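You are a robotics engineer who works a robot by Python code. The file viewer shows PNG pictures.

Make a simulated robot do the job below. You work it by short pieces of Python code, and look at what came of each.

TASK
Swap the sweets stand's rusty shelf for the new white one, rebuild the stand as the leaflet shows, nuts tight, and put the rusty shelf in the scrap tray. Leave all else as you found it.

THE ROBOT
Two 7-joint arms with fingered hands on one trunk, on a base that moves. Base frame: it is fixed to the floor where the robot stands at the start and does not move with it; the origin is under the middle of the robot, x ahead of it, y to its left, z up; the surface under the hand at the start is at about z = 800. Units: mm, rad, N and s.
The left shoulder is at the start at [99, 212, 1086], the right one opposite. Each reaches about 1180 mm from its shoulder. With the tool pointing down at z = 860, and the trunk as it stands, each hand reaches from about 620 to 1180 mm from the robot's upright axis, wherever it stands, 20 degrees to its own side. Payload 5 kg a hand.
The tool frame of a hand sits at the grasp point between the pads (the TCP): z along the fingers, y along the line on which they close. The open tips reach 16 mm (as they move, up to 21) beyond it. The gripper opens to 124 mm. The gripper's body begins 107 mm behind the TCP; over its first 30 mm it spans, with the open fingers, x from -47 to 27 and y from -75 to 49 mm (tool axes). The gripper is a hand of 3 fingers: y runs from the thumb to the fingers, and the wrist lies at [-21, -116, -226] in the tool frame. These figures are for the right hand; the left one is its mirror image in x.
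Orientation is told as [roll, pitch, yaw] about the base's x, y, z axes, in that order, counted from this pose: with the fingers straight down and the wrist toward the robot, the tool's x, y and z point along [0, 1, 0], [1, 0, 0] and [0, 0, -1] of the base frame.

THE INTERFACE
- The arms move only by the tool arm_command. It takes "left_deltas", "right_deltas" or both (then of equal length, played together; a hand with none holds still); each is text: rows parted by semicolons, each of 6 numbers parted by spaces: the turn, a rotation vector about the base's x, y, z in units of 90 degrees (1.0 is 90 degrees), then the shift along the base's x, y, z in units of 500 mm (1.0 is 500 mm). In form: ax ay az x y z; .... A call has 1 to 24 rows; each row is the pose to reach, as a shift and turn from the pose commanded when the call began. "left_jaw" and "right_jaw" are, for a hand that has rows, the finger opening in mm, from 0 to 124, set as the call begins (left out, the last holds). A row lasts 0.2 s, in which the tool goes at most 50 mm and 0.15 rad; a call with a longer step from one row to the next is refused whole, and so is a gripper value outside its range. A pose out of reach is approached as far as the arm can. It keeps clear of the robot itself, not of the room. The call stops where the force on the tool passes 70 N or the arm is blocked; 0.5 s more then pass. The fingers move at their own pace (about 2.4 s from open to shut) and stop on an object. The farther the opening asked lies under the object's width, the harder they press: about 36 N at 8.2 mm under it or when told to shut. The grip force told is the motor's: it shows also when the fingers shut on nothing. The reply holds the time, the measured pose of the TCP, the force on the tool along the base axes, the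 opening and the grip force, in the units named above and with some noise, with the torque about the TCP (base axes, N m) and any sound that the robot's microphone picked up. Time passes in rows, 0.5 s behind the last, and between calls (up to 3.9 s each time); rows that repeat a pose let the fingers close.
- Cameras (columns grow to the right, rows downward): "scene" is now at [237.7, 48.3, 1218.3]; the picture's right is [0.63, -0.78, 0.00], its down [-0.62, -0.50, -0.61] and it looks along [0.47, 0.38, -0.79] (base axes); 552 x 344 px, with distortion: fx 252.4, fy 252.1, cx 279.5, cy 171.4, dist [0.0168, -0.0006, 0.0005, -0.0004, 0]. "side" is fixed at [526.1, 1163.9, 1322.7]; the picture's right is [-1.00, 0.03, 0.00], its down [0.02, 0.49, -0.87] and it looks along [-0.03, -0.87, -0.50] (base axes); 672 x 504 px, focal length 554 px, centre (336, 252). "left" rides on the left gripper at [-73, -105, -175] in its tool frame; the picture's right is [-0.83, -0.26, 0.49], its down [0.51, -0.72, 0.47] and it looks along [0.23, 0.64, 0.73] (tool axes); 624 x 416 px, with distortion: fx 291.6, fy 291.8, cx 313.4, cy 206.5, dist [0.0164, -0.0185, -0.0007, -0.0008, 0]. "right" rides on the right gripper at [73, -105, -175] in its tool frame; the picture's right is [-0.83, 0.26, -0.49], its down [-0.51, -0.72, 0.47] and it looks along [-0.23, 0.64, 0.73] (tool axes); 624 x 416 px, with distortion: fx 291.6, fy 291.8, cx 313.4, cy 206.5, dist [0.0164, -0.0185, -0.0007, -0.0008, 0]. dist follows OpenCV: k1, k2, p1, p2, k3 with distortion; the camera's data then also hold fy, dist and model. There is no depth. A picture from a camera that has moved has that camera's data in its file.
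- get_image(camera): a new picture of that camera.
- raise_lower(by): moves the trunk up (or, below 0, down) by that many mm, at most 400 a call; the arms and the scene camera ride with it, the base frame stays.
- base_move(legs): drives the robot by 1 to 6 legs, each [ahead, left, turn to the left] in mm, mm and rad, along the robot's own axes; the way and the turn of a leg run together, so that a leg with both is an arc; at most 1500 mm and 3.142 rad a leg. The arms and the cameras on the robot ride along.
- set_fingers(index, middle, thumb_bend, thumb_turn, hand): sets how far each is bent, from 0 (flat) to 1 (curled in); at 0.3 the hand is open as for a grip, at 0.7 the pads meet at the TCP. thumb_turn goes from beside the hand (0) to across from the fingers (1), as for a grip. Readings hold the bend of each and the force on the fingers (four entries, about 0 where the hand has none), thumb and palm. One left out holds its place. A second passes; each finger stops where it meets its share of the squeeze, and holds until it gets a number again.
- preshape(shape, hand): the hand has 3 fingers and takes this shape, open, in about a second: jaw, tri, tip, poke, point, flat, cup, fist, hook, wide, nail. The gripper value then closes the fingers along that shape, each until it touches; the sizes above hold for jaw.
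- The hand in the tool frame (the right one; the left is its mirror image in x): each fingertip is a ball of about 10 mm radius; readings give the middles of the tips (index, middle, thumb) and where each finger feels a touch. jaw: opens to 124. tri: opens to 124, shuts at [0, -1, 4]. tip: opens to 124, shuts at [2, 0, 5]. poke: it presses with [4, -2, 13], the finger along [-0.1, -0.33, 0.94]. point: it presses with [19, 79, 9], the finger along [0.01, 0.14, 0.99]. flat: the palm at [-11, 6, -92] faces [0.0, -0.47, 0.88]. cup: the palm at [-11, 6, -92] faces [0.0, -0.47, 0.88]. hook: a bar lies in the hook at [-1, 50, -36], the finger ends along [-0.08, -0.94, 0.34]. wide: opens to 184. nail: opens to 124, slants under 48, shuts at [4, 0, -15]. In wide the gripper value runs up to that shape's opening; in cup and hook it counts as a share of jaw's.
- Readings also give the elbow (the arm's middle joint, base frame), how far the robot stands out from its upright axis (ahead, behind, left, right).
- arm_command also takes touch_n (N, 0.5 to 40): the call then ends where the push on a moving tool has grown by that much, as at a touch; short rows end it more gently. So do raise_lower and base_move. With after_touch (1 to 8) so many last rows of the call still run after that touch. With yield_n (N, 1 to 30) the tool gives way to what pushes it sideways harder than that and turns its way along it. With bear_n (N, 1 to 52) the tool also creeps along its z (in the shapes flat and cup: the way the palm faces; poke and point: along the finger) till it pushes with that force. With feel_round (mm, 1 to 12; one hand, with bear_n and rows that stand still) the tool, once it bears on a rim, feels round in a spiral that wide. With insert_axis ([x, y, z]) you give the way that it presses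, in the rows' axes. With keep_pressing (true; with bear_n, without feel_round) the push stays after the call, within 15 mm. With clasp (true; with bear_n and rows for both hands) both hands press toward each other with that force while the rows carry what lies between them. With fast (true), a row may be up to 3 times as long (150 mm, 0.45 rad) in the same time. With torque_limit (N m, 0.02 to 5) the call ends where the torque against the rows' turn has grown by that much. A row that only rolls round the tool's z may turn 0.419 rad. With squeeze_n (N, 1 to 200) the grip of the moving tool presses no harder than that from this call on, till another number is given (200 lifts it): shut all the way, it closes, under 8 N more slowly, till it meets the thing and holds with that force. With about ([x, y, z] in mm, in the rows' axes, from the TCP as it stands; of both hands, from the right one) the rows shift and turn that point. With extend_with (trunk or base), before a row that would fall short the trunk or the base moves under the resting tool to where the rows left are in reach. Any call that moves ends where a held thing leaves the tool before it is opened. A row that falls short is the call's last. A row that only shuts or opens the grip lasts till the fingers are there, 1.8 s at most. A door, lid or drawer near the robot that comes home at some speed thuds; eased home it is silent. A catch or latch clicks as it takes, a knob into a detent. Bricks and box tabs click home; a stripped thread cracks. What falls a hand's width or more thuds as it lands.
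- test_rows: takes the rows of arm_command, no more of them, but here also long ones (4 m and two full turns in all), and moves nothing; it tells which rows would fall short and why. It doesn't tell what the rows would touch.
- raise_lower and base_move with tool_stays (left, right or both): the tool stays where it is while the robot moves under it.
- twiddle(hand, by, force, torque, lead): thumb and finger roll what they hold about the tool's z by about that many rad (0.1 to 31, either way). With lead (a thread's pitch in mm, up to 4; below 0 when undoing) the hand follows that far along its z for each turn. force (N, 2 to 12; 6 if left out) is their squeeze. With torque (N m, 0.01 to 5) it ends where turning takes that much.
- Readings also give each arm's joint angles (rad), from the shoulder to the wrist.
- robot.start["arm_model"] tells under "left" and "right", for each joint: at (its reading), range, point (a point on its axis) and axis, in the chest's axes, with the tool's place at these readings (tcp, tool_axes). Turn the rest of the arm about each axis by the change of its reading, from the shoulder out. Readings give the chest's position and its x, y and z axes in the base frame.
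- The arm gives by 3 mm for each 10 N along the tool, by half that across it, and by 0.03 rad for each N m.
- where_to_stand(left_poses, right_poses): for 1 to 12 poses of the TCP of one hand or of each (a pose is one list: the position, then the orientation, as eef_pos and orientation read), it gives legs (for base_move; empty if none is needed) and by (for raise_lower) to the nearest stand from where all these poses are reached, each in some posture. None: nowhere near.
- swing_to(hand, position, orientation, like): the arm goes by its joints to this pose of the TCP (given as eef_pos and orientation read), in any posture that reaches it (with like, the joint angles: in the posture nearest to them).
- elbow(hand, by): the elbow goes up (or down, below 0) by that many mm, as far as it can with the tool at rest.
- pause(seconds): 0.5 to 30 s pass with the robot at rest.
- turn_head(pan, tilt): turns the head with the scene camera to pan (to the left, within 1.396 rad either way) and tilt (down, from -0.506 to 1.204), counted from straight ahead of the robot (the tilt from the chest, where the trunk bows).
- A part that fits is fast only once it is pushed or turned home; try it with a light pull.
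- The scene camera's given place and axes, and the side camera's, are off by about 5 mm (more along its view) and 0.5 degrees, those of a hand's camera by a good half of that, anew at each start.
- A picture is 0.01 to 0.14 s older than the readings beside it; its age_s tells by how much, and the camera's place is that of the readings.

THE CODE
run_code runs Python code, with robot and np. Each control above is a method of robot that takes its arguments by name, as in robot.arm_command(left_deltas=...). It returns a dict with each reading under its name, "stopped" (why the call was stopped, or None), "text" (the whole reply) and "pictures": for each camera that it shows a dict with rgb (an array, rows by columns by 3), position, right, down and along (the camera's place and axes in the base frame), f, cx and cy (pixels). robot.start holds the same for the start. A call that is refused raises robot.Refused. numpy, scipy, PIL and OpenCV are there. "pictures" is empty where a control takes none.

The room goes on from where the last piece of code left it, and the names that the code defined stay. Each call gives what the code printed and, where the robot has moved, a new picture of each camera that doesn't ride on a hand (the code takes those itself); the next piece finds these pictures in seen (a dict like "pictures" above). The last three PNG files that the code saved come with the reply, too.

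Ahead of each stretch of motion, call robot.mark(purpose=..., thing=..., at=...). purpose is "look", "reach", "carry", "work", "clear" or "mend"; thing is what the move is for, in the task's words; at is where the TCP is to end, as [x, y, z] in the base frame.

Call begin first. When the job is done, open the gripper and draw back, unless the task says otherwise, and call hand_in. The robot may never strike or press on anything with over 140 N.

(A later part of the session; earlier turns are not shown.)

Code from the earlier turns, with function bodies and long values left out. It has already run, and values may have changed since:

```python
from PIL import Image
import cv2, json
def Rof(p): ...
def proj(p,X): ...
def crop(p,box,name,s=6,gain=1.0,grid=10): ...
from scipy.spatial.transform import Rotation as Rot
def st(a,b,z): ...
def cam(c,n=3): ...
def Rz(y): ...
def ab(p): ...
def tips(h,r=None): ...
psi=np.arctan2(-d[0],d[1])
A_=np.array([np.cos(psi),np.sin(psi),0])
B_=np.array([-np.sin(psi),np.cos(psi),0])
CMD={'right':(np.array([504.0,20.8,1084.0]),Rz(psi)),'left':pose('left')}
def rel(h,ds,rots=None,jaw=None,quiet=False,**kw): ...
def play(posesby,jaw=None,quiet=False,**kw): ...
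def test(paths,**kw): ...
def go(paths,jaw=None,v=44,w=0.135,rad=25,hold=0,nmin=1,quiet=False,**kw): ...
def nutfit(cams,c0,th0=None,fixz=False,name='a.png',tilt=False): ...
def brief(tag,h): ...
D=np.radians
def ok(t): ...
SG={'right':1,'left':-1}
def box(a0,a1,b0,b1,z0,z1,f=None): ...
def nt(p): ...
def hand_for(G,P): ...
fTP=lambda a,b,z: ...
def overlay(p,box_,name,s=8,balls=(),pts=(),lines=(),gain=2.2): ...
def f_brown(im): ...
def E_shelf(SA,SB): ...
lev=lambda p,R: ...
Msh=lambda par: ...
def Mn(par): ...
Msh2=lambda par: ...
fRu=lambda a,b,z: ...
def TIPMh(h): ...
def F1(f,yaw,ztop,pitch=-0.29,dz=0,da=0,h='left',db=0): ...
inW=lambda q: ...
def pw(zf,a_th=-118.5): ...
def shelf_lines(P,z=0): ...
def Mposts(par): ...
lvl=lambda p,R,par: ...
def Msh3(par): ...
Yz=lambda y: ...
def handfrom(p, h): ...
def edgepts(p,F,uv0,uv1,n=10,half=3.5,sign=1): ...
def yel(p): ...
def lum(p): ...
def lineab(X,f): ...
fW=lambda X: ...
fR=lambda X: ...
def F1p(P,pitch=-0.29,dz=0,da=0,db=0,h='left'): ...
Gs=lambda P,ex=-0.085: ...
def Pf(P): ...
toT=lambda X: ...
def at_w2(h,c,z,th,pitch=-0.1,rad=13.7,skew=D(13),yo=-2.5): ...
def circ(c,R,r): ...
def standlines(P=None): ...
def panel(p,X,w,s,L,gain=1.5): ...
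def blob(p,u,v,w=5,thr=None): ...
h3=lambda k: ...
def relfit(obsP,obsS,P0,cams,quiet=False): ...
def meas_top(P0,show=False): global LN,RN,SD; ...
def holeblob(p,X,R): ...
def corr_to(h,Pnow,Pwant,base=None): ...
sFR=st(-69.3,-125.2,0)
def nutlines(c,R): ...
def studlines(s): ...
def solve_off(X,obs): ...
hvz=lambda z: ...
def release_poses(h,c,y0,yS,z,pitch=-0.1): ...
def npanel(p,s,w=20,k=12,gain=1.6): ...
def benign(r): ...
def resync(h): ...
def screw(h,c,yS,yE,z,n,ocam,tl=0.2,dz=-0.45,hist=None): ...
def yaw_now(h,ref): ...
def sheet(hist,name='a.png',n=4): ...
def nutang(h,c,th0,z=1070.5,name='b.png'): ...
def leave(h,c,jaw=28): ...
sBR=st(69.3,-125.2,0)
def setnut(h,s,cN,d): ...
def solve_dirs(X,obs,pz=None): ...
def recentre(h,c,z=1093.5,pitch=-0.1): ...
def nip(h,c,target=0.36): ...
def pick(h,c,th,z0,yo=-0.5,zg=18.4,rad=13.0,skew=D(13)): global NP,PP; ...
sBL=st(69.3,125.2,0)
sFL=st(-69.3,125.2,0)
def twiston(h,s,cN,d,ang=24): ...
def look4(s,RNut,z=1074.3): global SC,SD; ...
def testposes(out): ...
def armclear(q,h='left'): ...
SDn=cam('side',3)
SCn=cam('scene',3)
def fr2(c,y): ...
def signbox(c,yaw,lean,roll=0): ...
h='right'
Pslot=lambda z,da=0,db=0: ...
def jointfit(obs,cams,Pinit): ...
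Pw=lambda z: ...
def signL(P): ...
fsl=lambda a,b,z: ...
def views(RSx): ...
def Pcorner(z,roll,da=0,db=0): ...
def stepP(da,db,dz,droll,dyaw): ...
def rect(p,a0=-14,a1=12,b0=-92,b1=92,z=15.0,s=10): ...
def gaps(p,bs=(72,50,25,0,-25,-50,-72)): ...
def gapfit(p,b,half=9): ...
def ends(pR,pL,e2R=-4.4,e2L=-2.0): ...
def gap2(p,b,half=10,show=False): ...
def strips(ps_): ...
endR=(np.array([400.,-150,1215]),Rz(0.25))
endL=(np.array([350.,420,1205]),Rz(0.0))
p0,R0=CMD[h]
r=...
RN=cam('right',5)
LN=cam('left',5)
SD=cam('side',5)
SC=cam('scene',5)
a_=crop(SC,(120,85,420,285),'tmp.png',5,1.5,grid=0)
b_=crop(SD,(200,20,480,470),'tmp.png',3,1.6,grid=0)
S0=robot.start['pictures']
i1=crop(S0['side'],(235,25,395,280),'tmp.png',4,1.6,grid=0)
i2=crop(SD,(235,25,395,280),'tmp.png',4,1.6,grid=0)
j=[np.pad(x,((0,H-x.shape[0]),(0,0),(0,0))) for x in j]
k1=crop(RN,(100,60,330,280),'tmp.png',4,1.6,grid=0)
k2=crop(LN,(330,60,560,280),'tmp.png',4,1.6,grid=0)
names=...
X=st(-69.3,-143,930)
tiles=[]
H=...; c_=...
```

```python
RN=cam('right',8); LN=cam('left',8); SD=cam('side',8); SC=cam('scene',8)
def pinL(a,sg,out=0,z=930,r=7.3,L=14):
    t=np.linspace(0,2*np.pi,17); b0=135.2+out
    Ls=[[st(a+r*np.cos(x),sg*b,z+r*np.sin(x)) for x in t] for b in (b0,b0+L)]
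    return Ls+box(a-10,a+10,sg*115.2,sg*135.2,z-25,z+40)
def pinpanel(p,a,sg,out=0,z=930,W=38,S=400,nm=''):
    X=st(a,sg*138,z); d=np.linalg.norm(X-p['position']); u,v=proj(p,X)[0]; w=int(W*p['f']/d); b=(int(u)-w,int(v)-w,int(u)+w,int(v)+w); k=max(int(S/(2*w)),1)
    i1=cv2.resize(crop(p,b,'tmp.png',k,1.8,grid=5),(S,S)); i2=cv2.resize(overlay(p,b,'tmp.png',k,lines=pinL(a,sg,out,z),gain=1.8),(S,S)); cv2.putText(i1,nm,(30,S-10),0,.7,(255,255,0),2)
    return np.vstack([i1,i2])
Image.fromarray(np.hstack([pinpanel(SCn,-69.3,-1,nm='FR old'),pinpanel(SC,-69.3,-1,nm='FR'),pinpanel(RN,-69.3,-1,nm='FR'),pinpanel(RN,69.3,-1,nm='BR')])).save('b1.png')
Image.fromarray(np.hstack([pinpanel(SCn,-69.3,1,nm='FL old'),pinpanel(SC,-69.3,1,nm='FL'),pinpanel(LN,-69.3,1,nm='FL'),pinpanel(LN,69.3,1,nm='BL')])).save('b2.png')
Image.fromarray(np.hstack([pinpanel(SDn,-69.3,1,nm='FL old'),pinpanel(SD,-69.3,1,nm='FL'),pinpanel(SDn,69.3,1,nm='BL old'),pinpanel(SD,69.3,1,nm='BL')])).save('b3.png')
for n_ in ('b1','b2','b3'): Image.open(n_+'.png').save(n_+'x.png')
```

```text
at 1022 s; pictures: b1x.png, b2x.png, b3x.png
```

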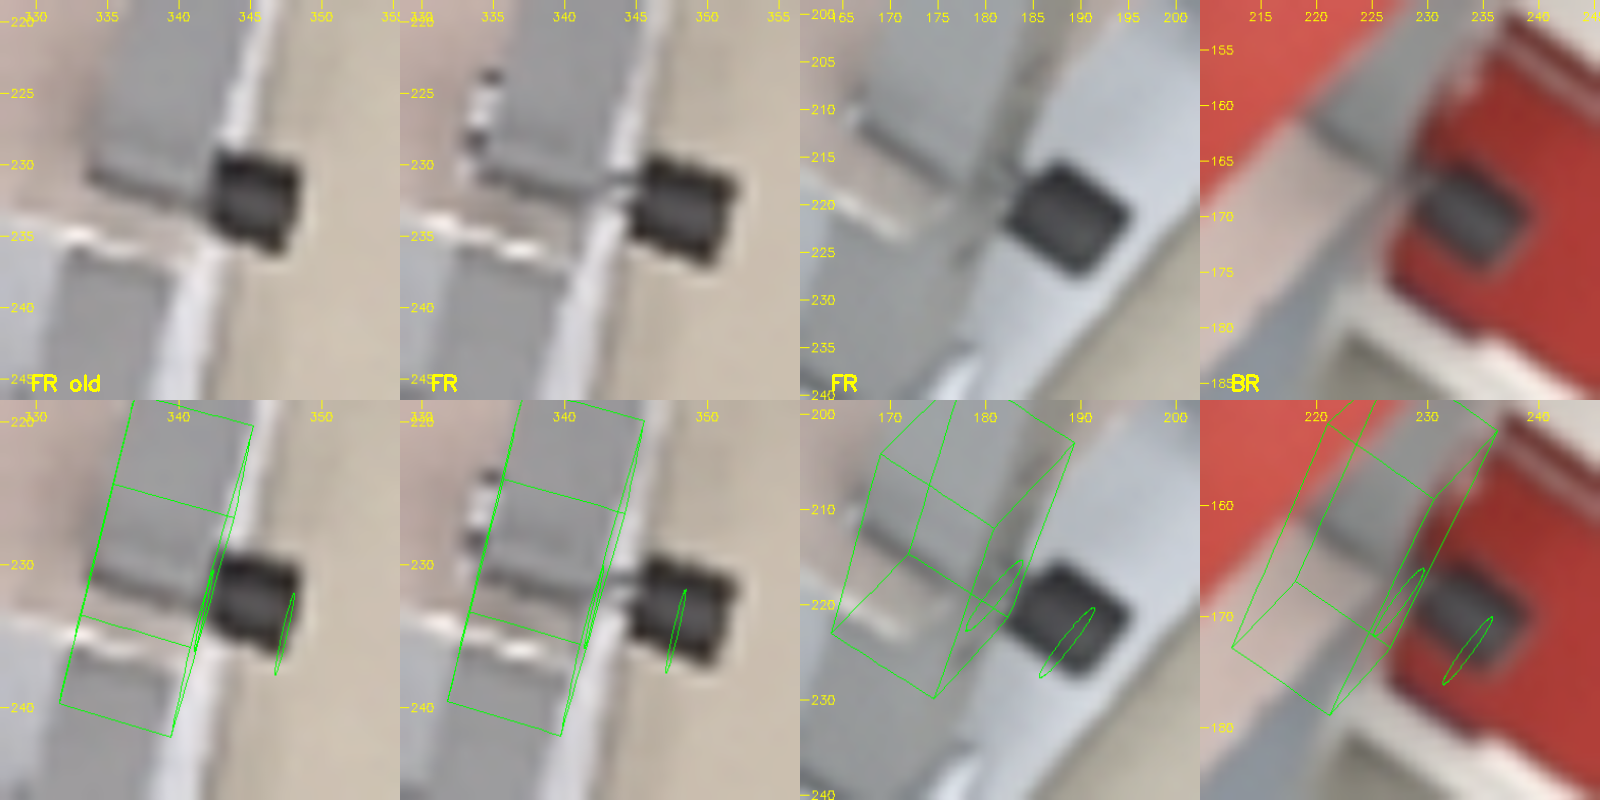

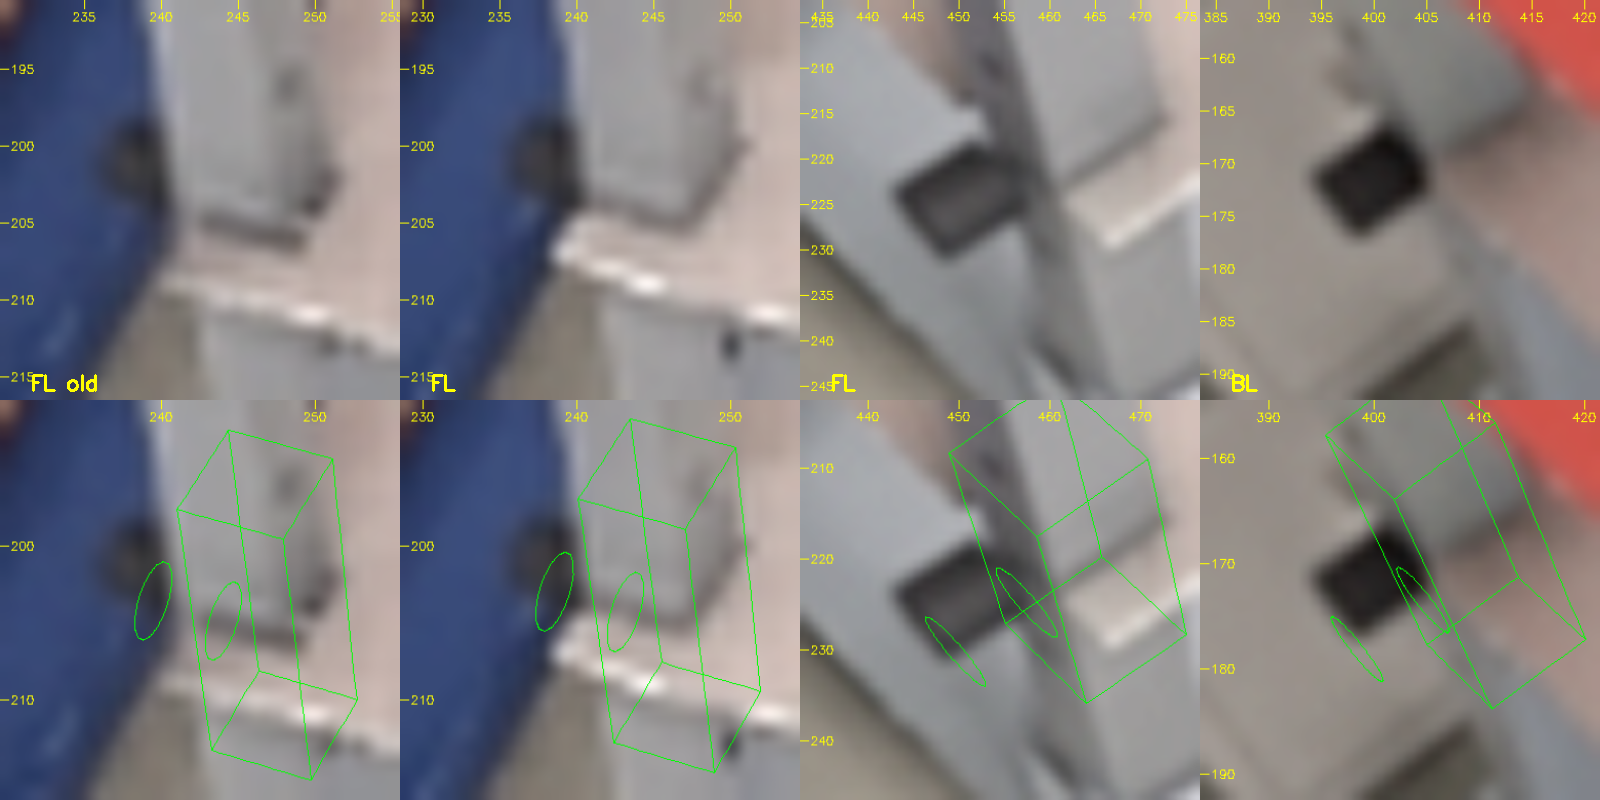

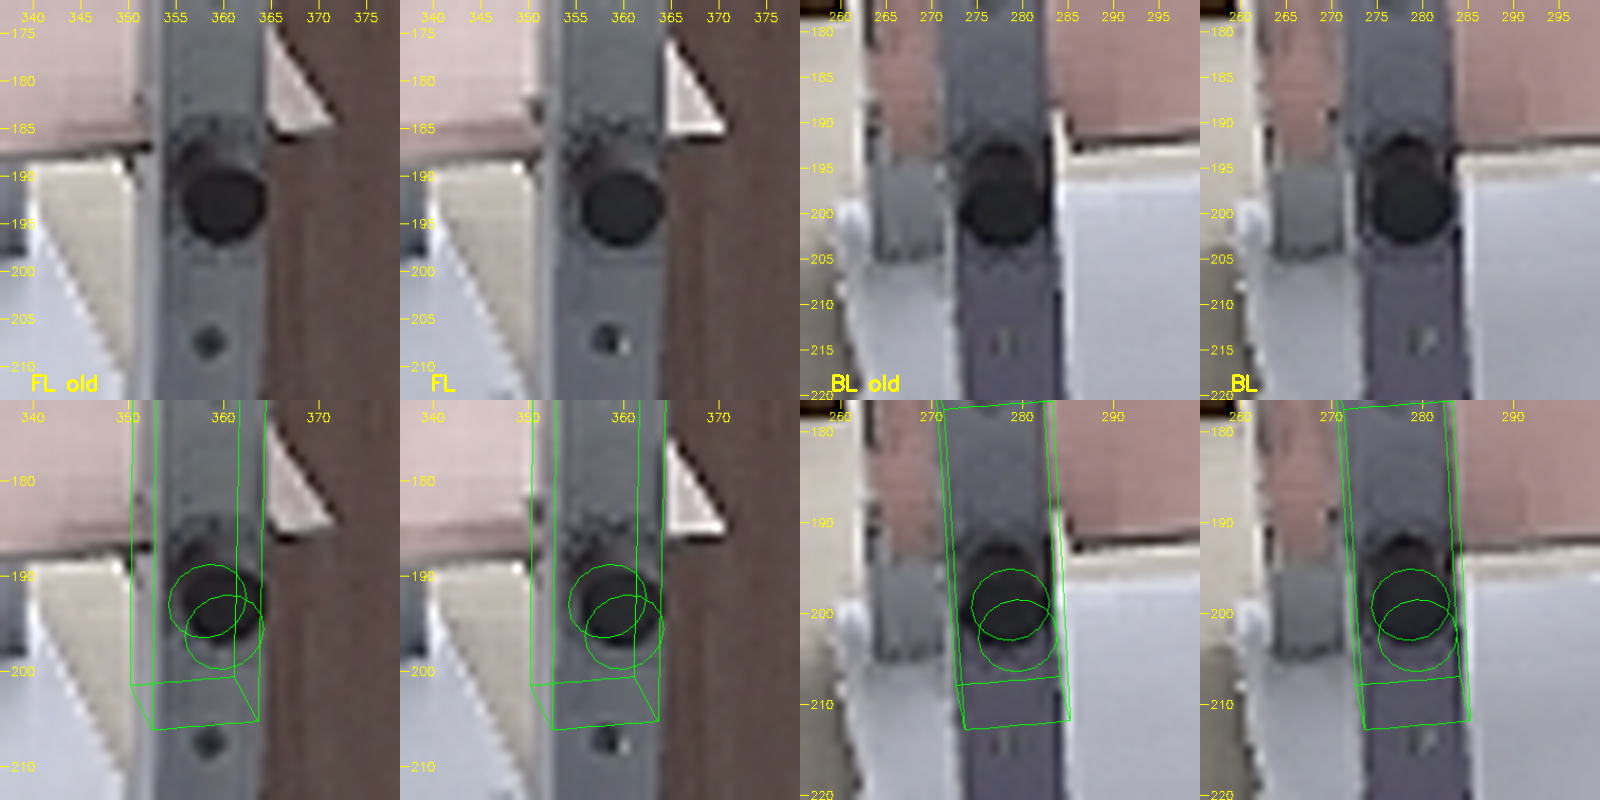

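```python
Z=936
def pinL(a,sg,out=0,z=936,r=7.8,L=14):
    t=np.linspace(0,2*np.pi,17); b0=135.2+out
    Ls=[[st(a+r*np.cos(x),sg*b,z+r*np.sin(x)) for x in t] for b in (b0,b0+L)]
    return Ls+box(a-10,a+10,sg*115.2,sg*135.2,z-60,z+70)
def pp(p,a,sg,out,nm,W=45): return pinpanel(p,a,sg,out,Z,W,460,nm)
A1=np.hstack([pp(SC,-69.3,-1,6,'FR 6'),pp(RN,-69.3,-1,6,'FR 6'),pp(RN,69.3,-1,3,'BR 3'),pp(LN,-69.3,1,0,'FL 0')])
S0s=S0['side']
A2=np.hstack([crop(S0s,(345,160,375,215),'tmp.png',14,2.2,grid=5),crop(SD,(345,160,375,215),'tmp.png',14,2.2,grid=5),crop(S0s,(263,168,293,223),'tmp.png',14,2.2,grid=5),crop(SD,(263,168,293,223),'tmp.png',14,2.2,grid=5)])
# older pictures that show the BR pin
tiles=[]
for n_,p in [(k,v) for k,v in globals().items() if isinstance(v,dict) and 'rgb' in v and 'position' in v]:
    X=st(69.3,-143,936); c_=(X-p['position'])@Rof(p).T
    if c_[2]<50 or ab(p['position'])[1]>-132: continue
    u,v=proj(p,X)[0]; H,W=p['rgb'].shape[:2]; w=int(45*p['f']/np.linalg.norm(c_)*1.1)
    if not(w<u<W-w and w<v<H-w): continue
    im=crop(p,(int(u)-w,int(v)-w,int(u)+w,int(v)+w),'tmp.png',300/(2*w),1.7,grid=0); im=cv2.resize(im,(300,300)); cv2.putText(im,n_,(4,16),0,.6,(255,255,0),1); tiles.append(im)
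while len(tiles)%6: tiles.append(np.zeros((300,300,3),np.uint8))
Image.fromarray(A1).save('b1.png'); Image.fromarray(A2).save('b2.png'); Image.fromarray(np.vstack([np.hstack(tiles[i:i+6]) for i in range(0,len(tiles),6)])).save('b3.png')
```

```text
at 1022 s; pictures: b1.png, b2.png, b3.png
```

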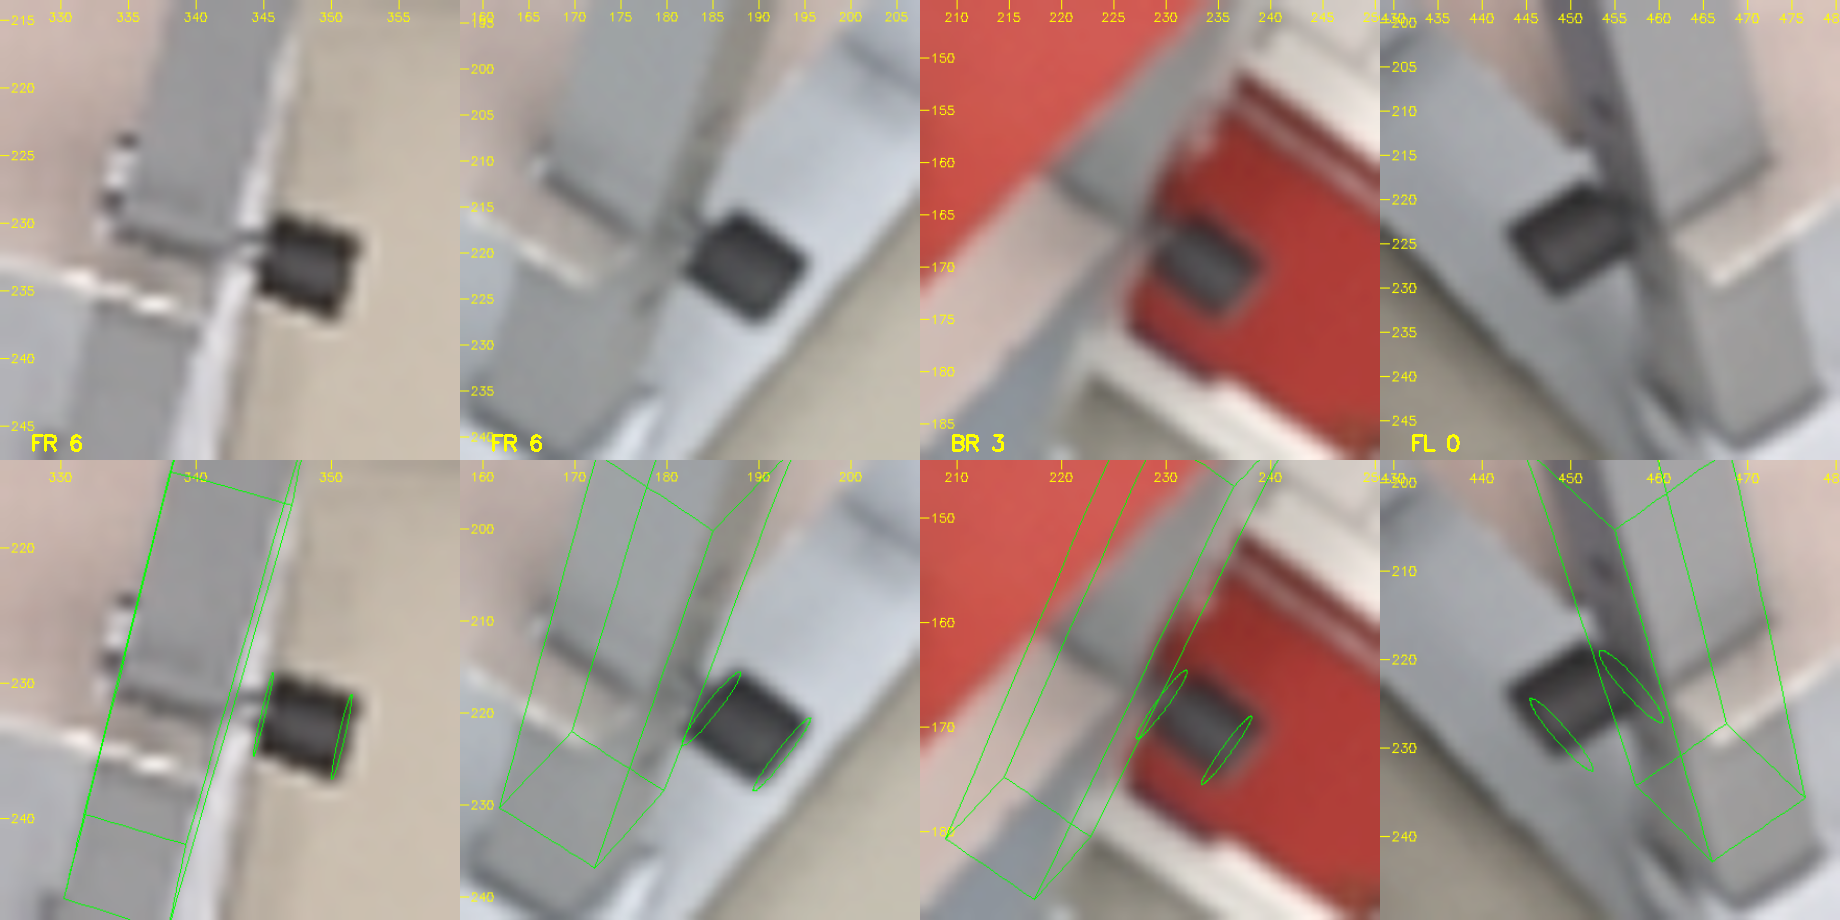

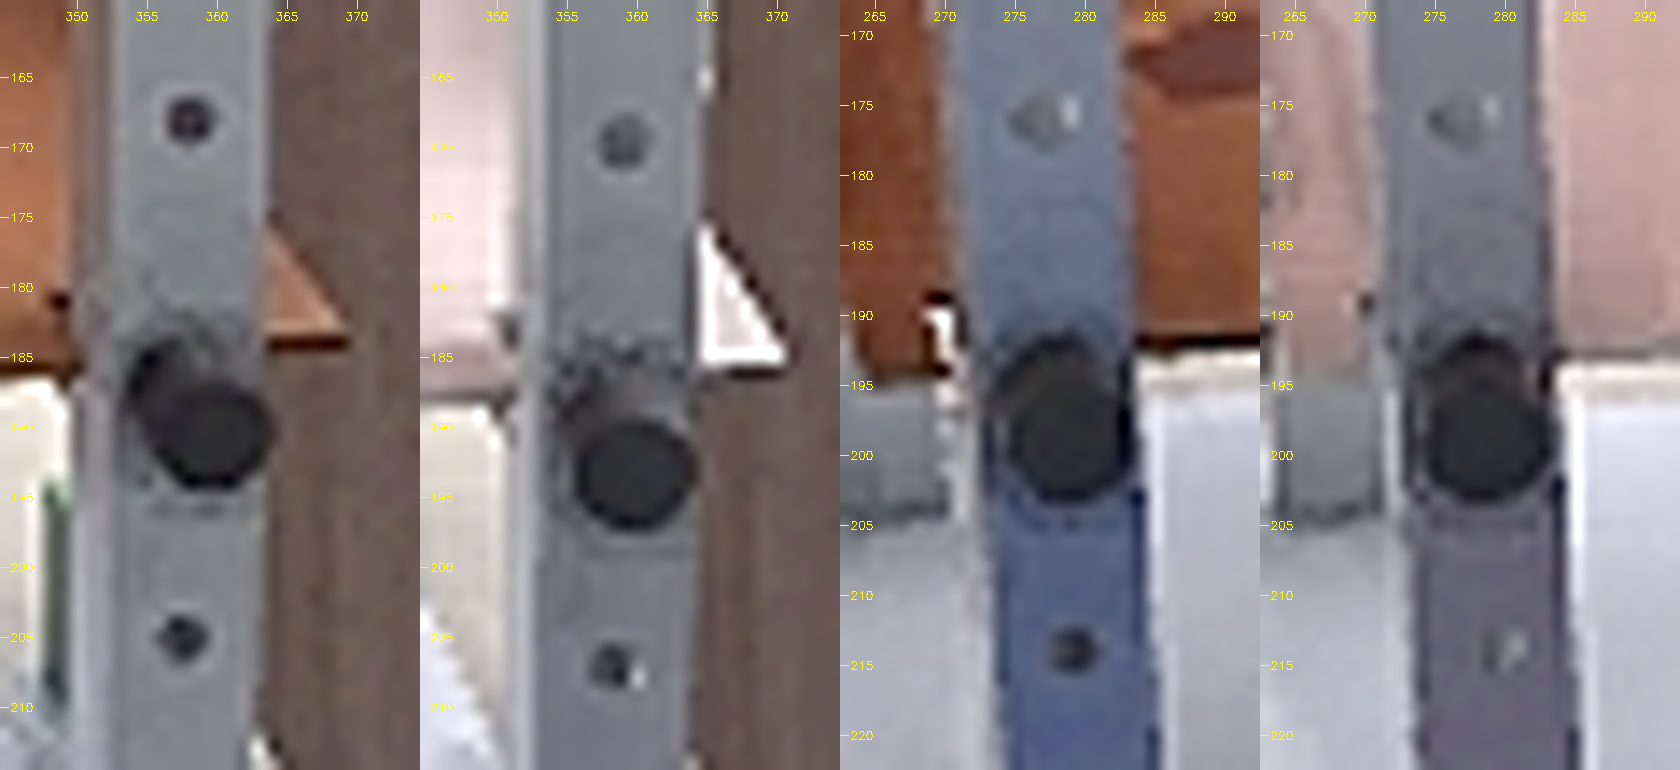

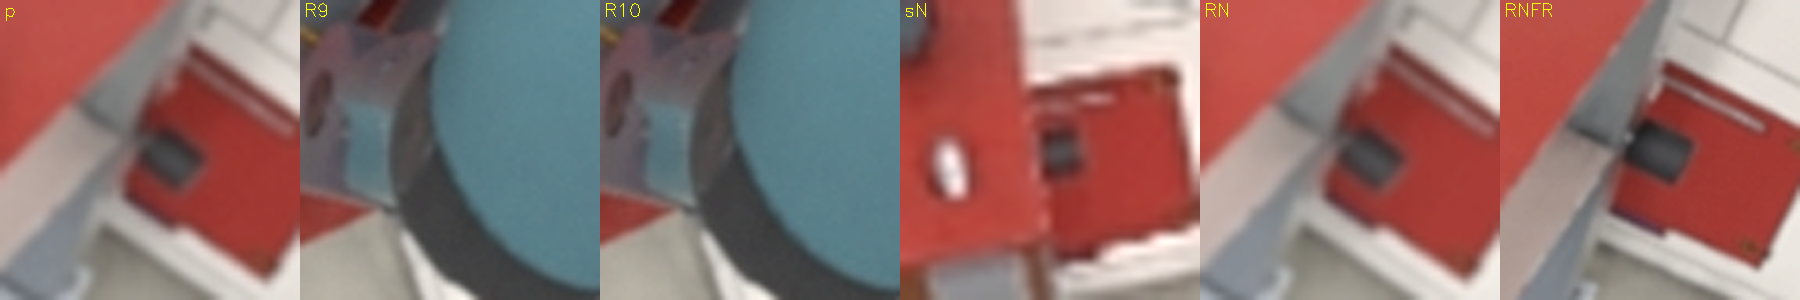

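```python
TIP={'right':np.array([8.7,13.,5.]),'left':np.array([-2.,13.,4.8])}
def Rpush(h,roll=35): return Rot.from_rotvec(A_*D(roll)*SG[h]).as_matrix()@Rz(psi)
def at_pin(h,a,bb,z=936): R=Rpush(h); return (st(a,-SG[h]*bb,z)-R@TIP[h],R)
for h_ in ('right','left'):
    p_,R_=at_pin(h_,-69.3,172); print(h_,ab(p_),'fingers point',(R_[:,2]@A_).round(2),(R_[:,2]@B_).round(2),R_[2,2].round(2),'cam',ab(p_+R_@[SG[h_]*73,-105,-175]),'wrist',ab(p_+R_@[-SG[h_]*21,-116,-226]))
Ppre={h_:[at_pin(h_,-69.3,205,965),at_pin(h_,-69.3,173)] for h_ in ('right','left')}
t=test(Ppre)
t=test({'right':Ppre['right']+[at_pin('right',-69.3,157),at_pin('right',-60,182),at_pin('right',69.3,182),at_pin('right',69.3,157)],'left':Ppre['left']+[at_pin('left',-69.3,157)]})
```

```text
right [ -82.3 -182.   935.1] fingers point -0.0 0.57 -0.82 cam [-187.3 -222.6 1120.3] wrist [-198.3 -328.8 1108.2]
left [-82.3 176.4 938.8] fingers point 0.0 -0.57 -0.82 cam [-187.3  217.  1124. ] wrist [-198.3  323.2 1111.9]
['every row is in reach']
['every row is in reach']
at 1022 s; pictures: scene, side
```

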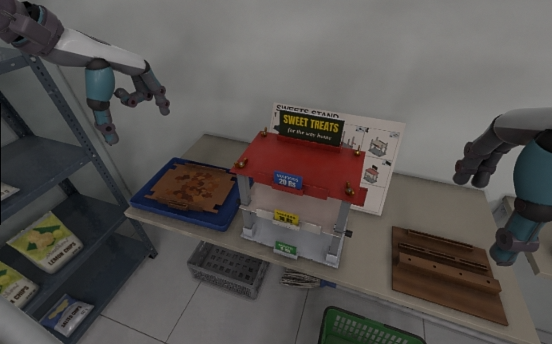

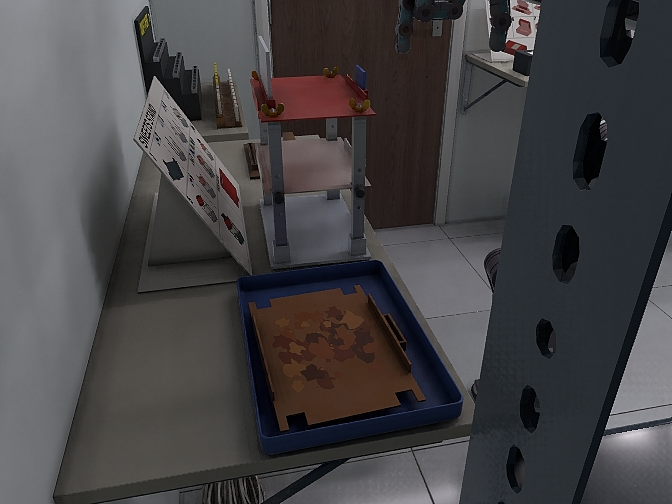

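```python
robot.mark(purpose='mend',thing='shelf pins',at=[float(x) for x in at_pin('right',-69.3,159)[0].round(1)])
Ppre={h_:[at_pin(h_,-69.3,210,985),at_pin(h_,-69.3,175)] for h_ in ('right','left')}
if ok(test(Ppre)):
    r=go(Ppre,jaw={'right':6,'left':6},v=38,rad=35,hold=1)
    print(ab(tips('right')[0]),ab(tips('left')[0]),r['right_fingertips'],r['left_fingertips'],r['left_elbow'],r['right_elbow'])
    RN=cam('right',4); LN=cam('left',4); SD=cam('side',4); SC=cam('scene',4)
    def pv(p,a,sg,out,W=50,S=460):
        X=st(a,sg*155,936); d=np.linalg.norm(X-p['position']); u,v=proj(p,X)[0]; w=int(W*p['f']/d); b=(int(u)-w,int(v)-w,int(u)+w,int(v)+w); k=max(int(S/(2*w)),1)+1
        i1=cv2.resize(crop(p,b,'tmp.png',k,1.8,grid=10),(S,S)); i2=cv2.resize(overlay(p,b,'tmp.png',k,lines=pinL(a,sg,out),balls=[tips('right' if sg<0 else 'left')[i] for i in (0,2)],gain=1.8),(S,S)); return np.vstack([i1,i2])
    Image.fromarray(np.hstack([pv(SC,-69.3,-1,6.5),pv(RN,-69.3,-1,6.5),pv(LN,-69.3,1,2.5),pv(SD,-69.3,1,2.5)])).save('b1.png')
```

```text
['every row is in reach']
t 1025.8 stopped: None
left pos [433.1, 321.9, 937.6] ori [-0.616, 0.006, 0.146] err [-0.   1.4 -1.2] [-0.006  0.005 -0.003] F [0.0, -0.6, -0.1] M [0.03, -0.01, -0.04] w 7.5 gf 0.1 q [2.143, 1.674, -2.175, 2.176, 1.309, -0.379, 0.86]
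right pos [486.8, -39.4, 937.8] ori [0.615, 0.003, 0.152] err [-0.6  0.4  2.7] [0.004 0.004 0.003] F [-0.3, 0.3, -0.1] M [0.0, 0.0, 0.0] w 6.4 gf 0.0 q [1.845, 0.908, -1.888, 2.257, 0.476, -0.716, 1.953]
[ -70.1 -174.   939. ] [-69.  175.6 935.4] [[9.3, 12.7, 5.0], [-14.7, 12.9, 4.3], [-0.5, -13.8, 4.2]] [[-2.9, 13.1, 4.7], [13.0, -4.2, -56.3], [1.1, -14.1, 2.8]] [-76.5, 621.8, 1265.6] [311.5, -622.1, 1235.7]
at 1026 s; pictures: scene, side, tmp.png, b1.png
```

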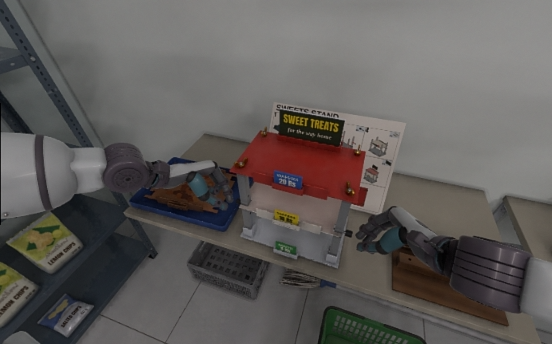

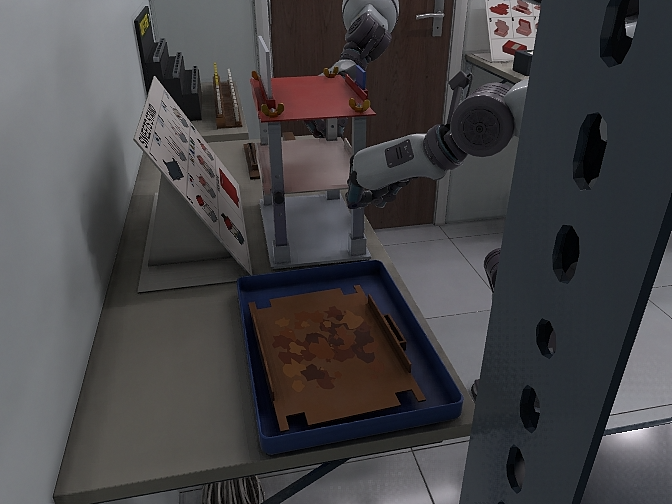

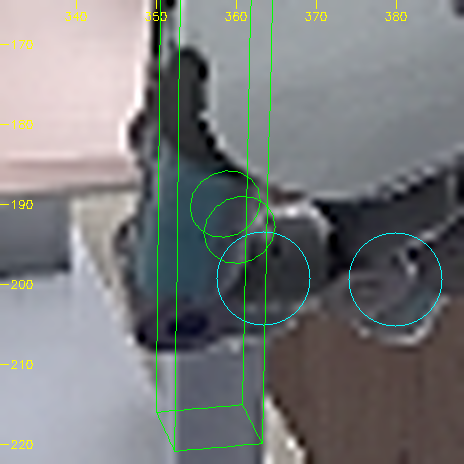

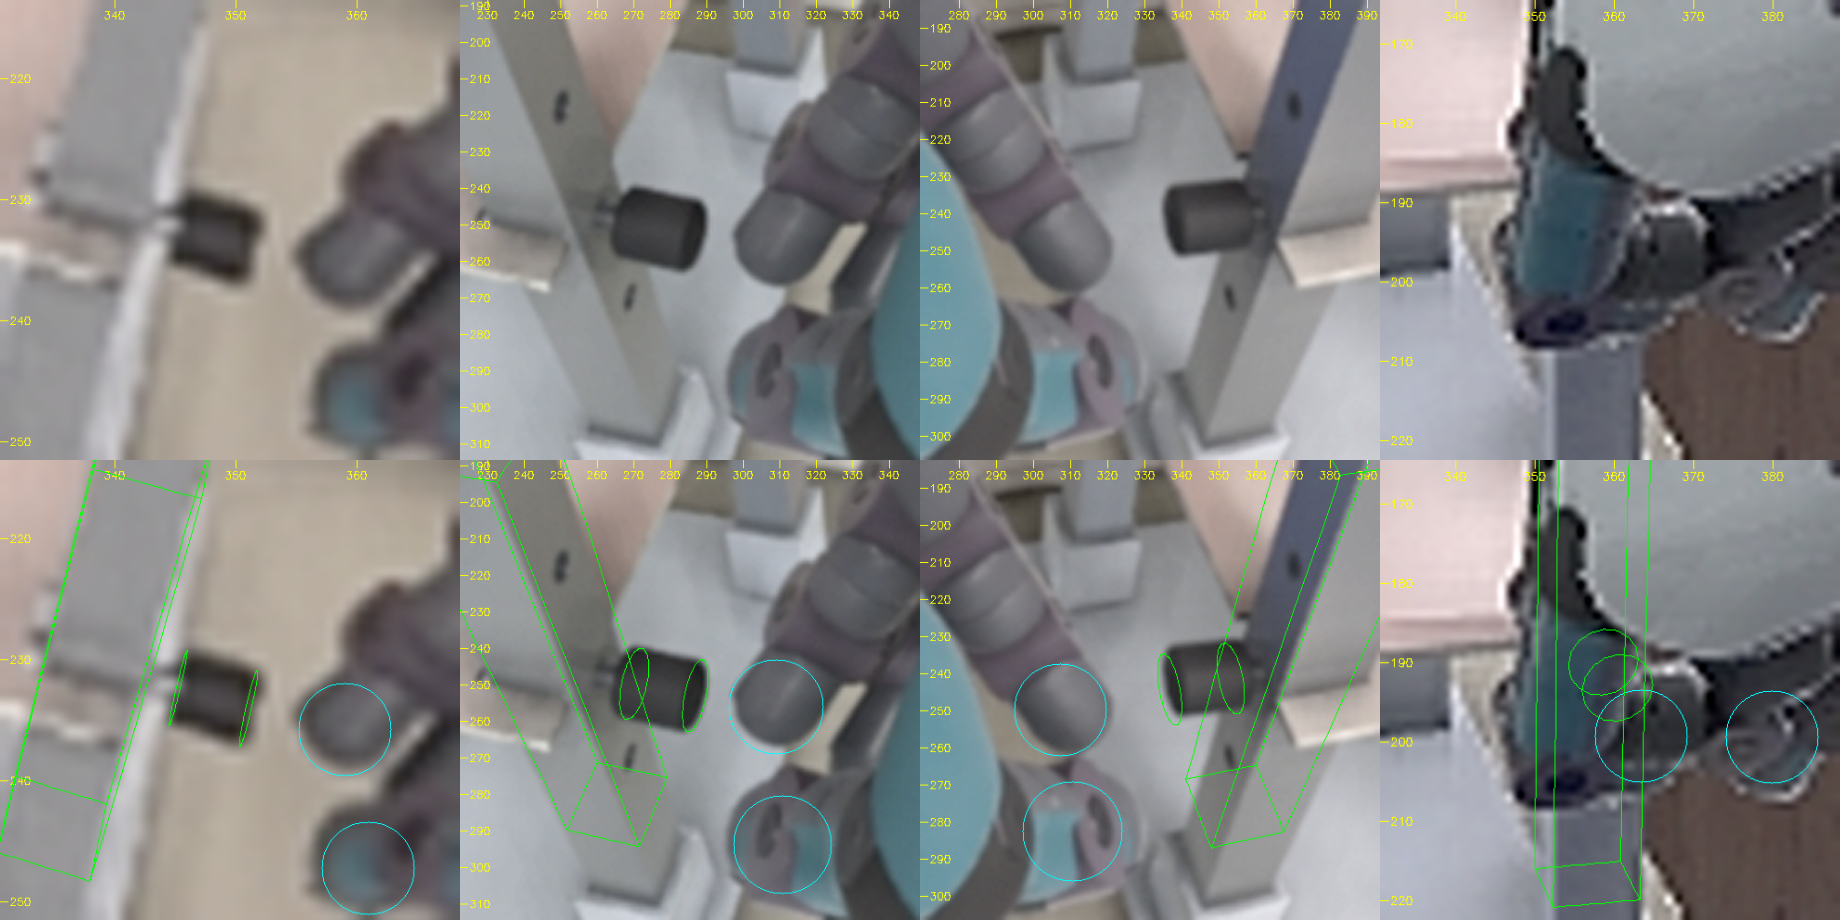

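```python
ds=[3,6,8,9.5,11,12.2,13.4,14.5,15.5,16.5,17.5]
pr0,Rr0=CMD['right']; pl0,Rl0=CMD['left']
ps={'right':[(pr0+B_*d+[0,0,-1.5*min(1,d/5)],Rr0) for d in ds],'left':[(pl0-B_*d*0.95,Rl0) for d in ds]}
robot.mark(purpose='work',thing='shelf pins',at=[float(x) for x in ps['right'][-1][0].round(1)])
r=play(ps,touch_n=3.5)
if r['stopped']: resync('right'); resync('left')
print(ab(tips('right')[0]),ab(tips('left')[0]),r['right_finger forces'],r['left_finger forces'])
RN=cam('right',4); LN=cam('left',4); SD=cam('side',4); SC=cam('scene',4)
Image.fromarray(np.hstack([pv(SC,-69.3,-1,0),pv(RN,-69.3,-1,0),pv(LN,-69.3,1,0),pv(RN,69.3,-1,0)])).save('b1.png')
```

```text
t 1028.7 stopped: stopped in row 11 (right hand): the force on the tool changed by as much as was asked; the commanded pose now lies on the row's line, as far along as the tool got
left pos [436.5, 306.2, 937.5] ori [-0.613, 0.005, 0.148] err [-0.   0.1 -0.1] [0. 0. 0.] F [0.0, 0.8, -0.5] M [0.03, 0.01, 0.02] w 7.4 gf 0.0 q [2.136, 1.649, -2.178, 2.199, 1.199, -0.377, 0.984]
right pos [484.1, -25.3, 933.8] ori [0.615, 0.003, 0.152] err [-0.  -0.1 -0.1] [0. 0. 0.] F [-0.2, -0.8, -0.7] M [0.01, -0.03, -0.01] w 5.5 gf 0.0 q [1.817, 0.874, -1.869, 2.251, 0.459, -0.745, 1.97]
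[ -70.2 -160.9  934. ] [-68.  159.6 935.3] [1.3, 0.0, 0.1, 0.1, 0.1, 0.0] [1.1, 0.1, 0.1, 0.0, 0.0, 0.0]
at 1029 s; pictures: scene, side, tmp.png, b1.png
```

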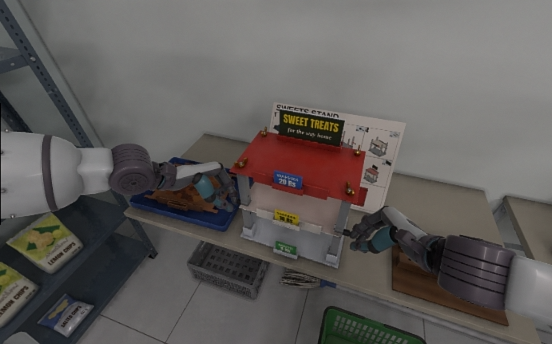

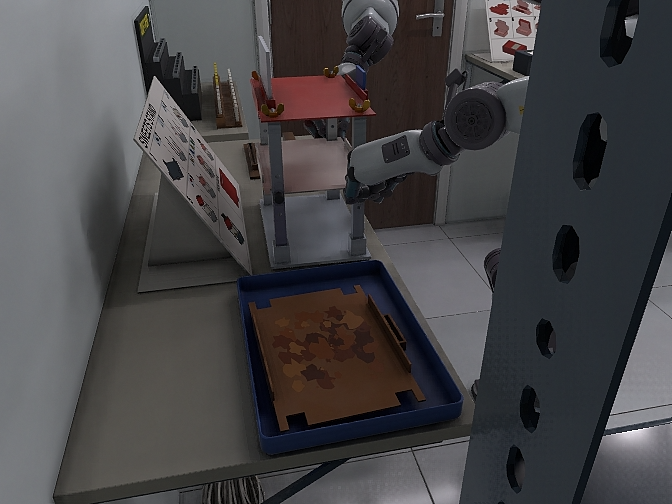

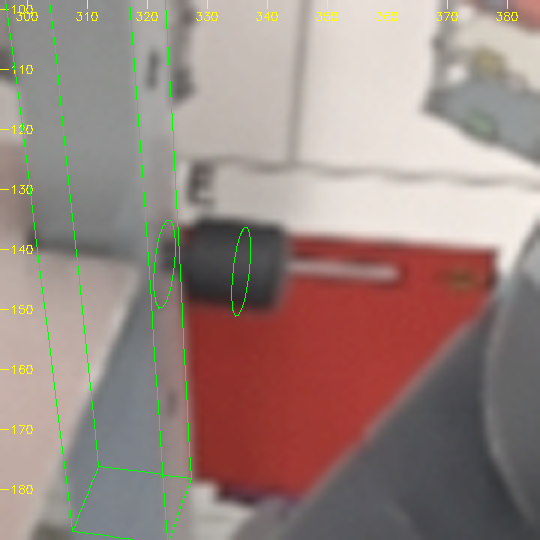

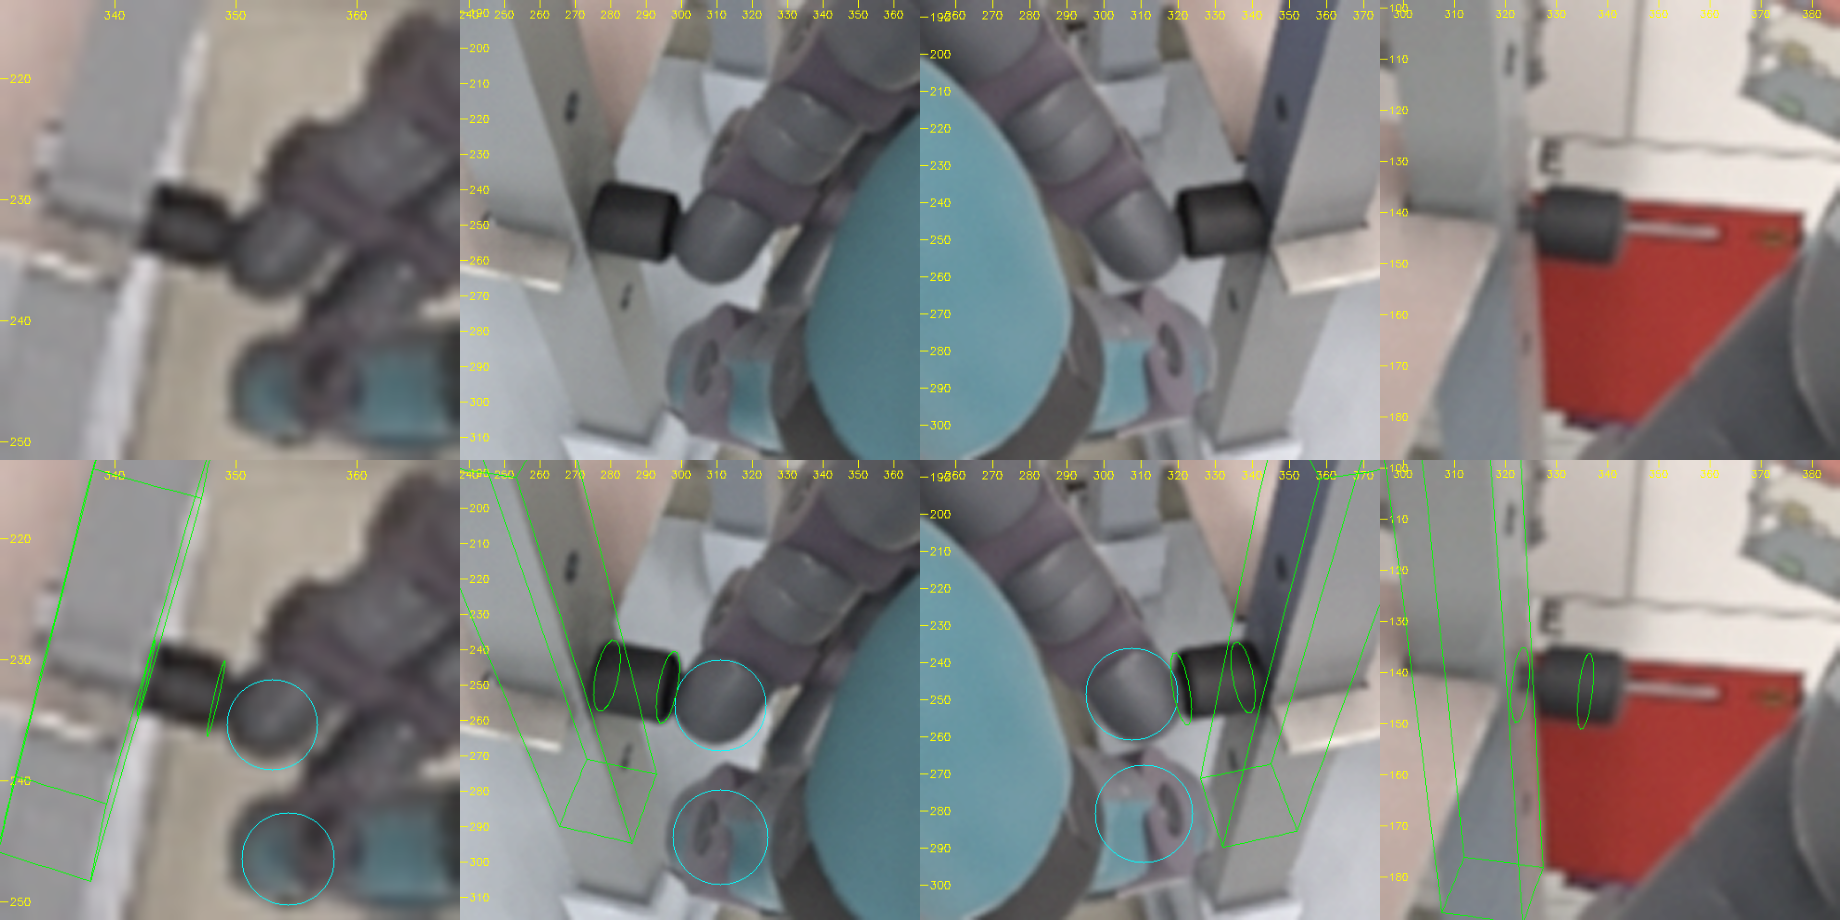

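```python
Image.fromarray(np.hstack([pv(LN,69.3,1,0,W=40),pv(RN,69.3,-1,4.5,W=40)])).save('b1.png')
Pb={'right':[at_pin('right',-62,182),at_pin('right',62,182),at_pin('right',70,173)]}
t=test({'right':Pb['right']+[at_pin('right',70,158)]})
p_,R_=at_pin('right',70,160); print('cam',ab(p_+R_@[73,-105,-175]),'knuckle nt',nt(p_+R_@[10,60,-60]),nt(p_+R_@[-16,30,-10]))
```

```text
['every row is in reach']
cam [ -48.  -210.6 1120.3] knuckle nt [ 672.1 -139.4  990. ] [ 642.3 -131.3  934.1]
at 1029 s; pictures: scene, side, tmp.png, b1.png
```

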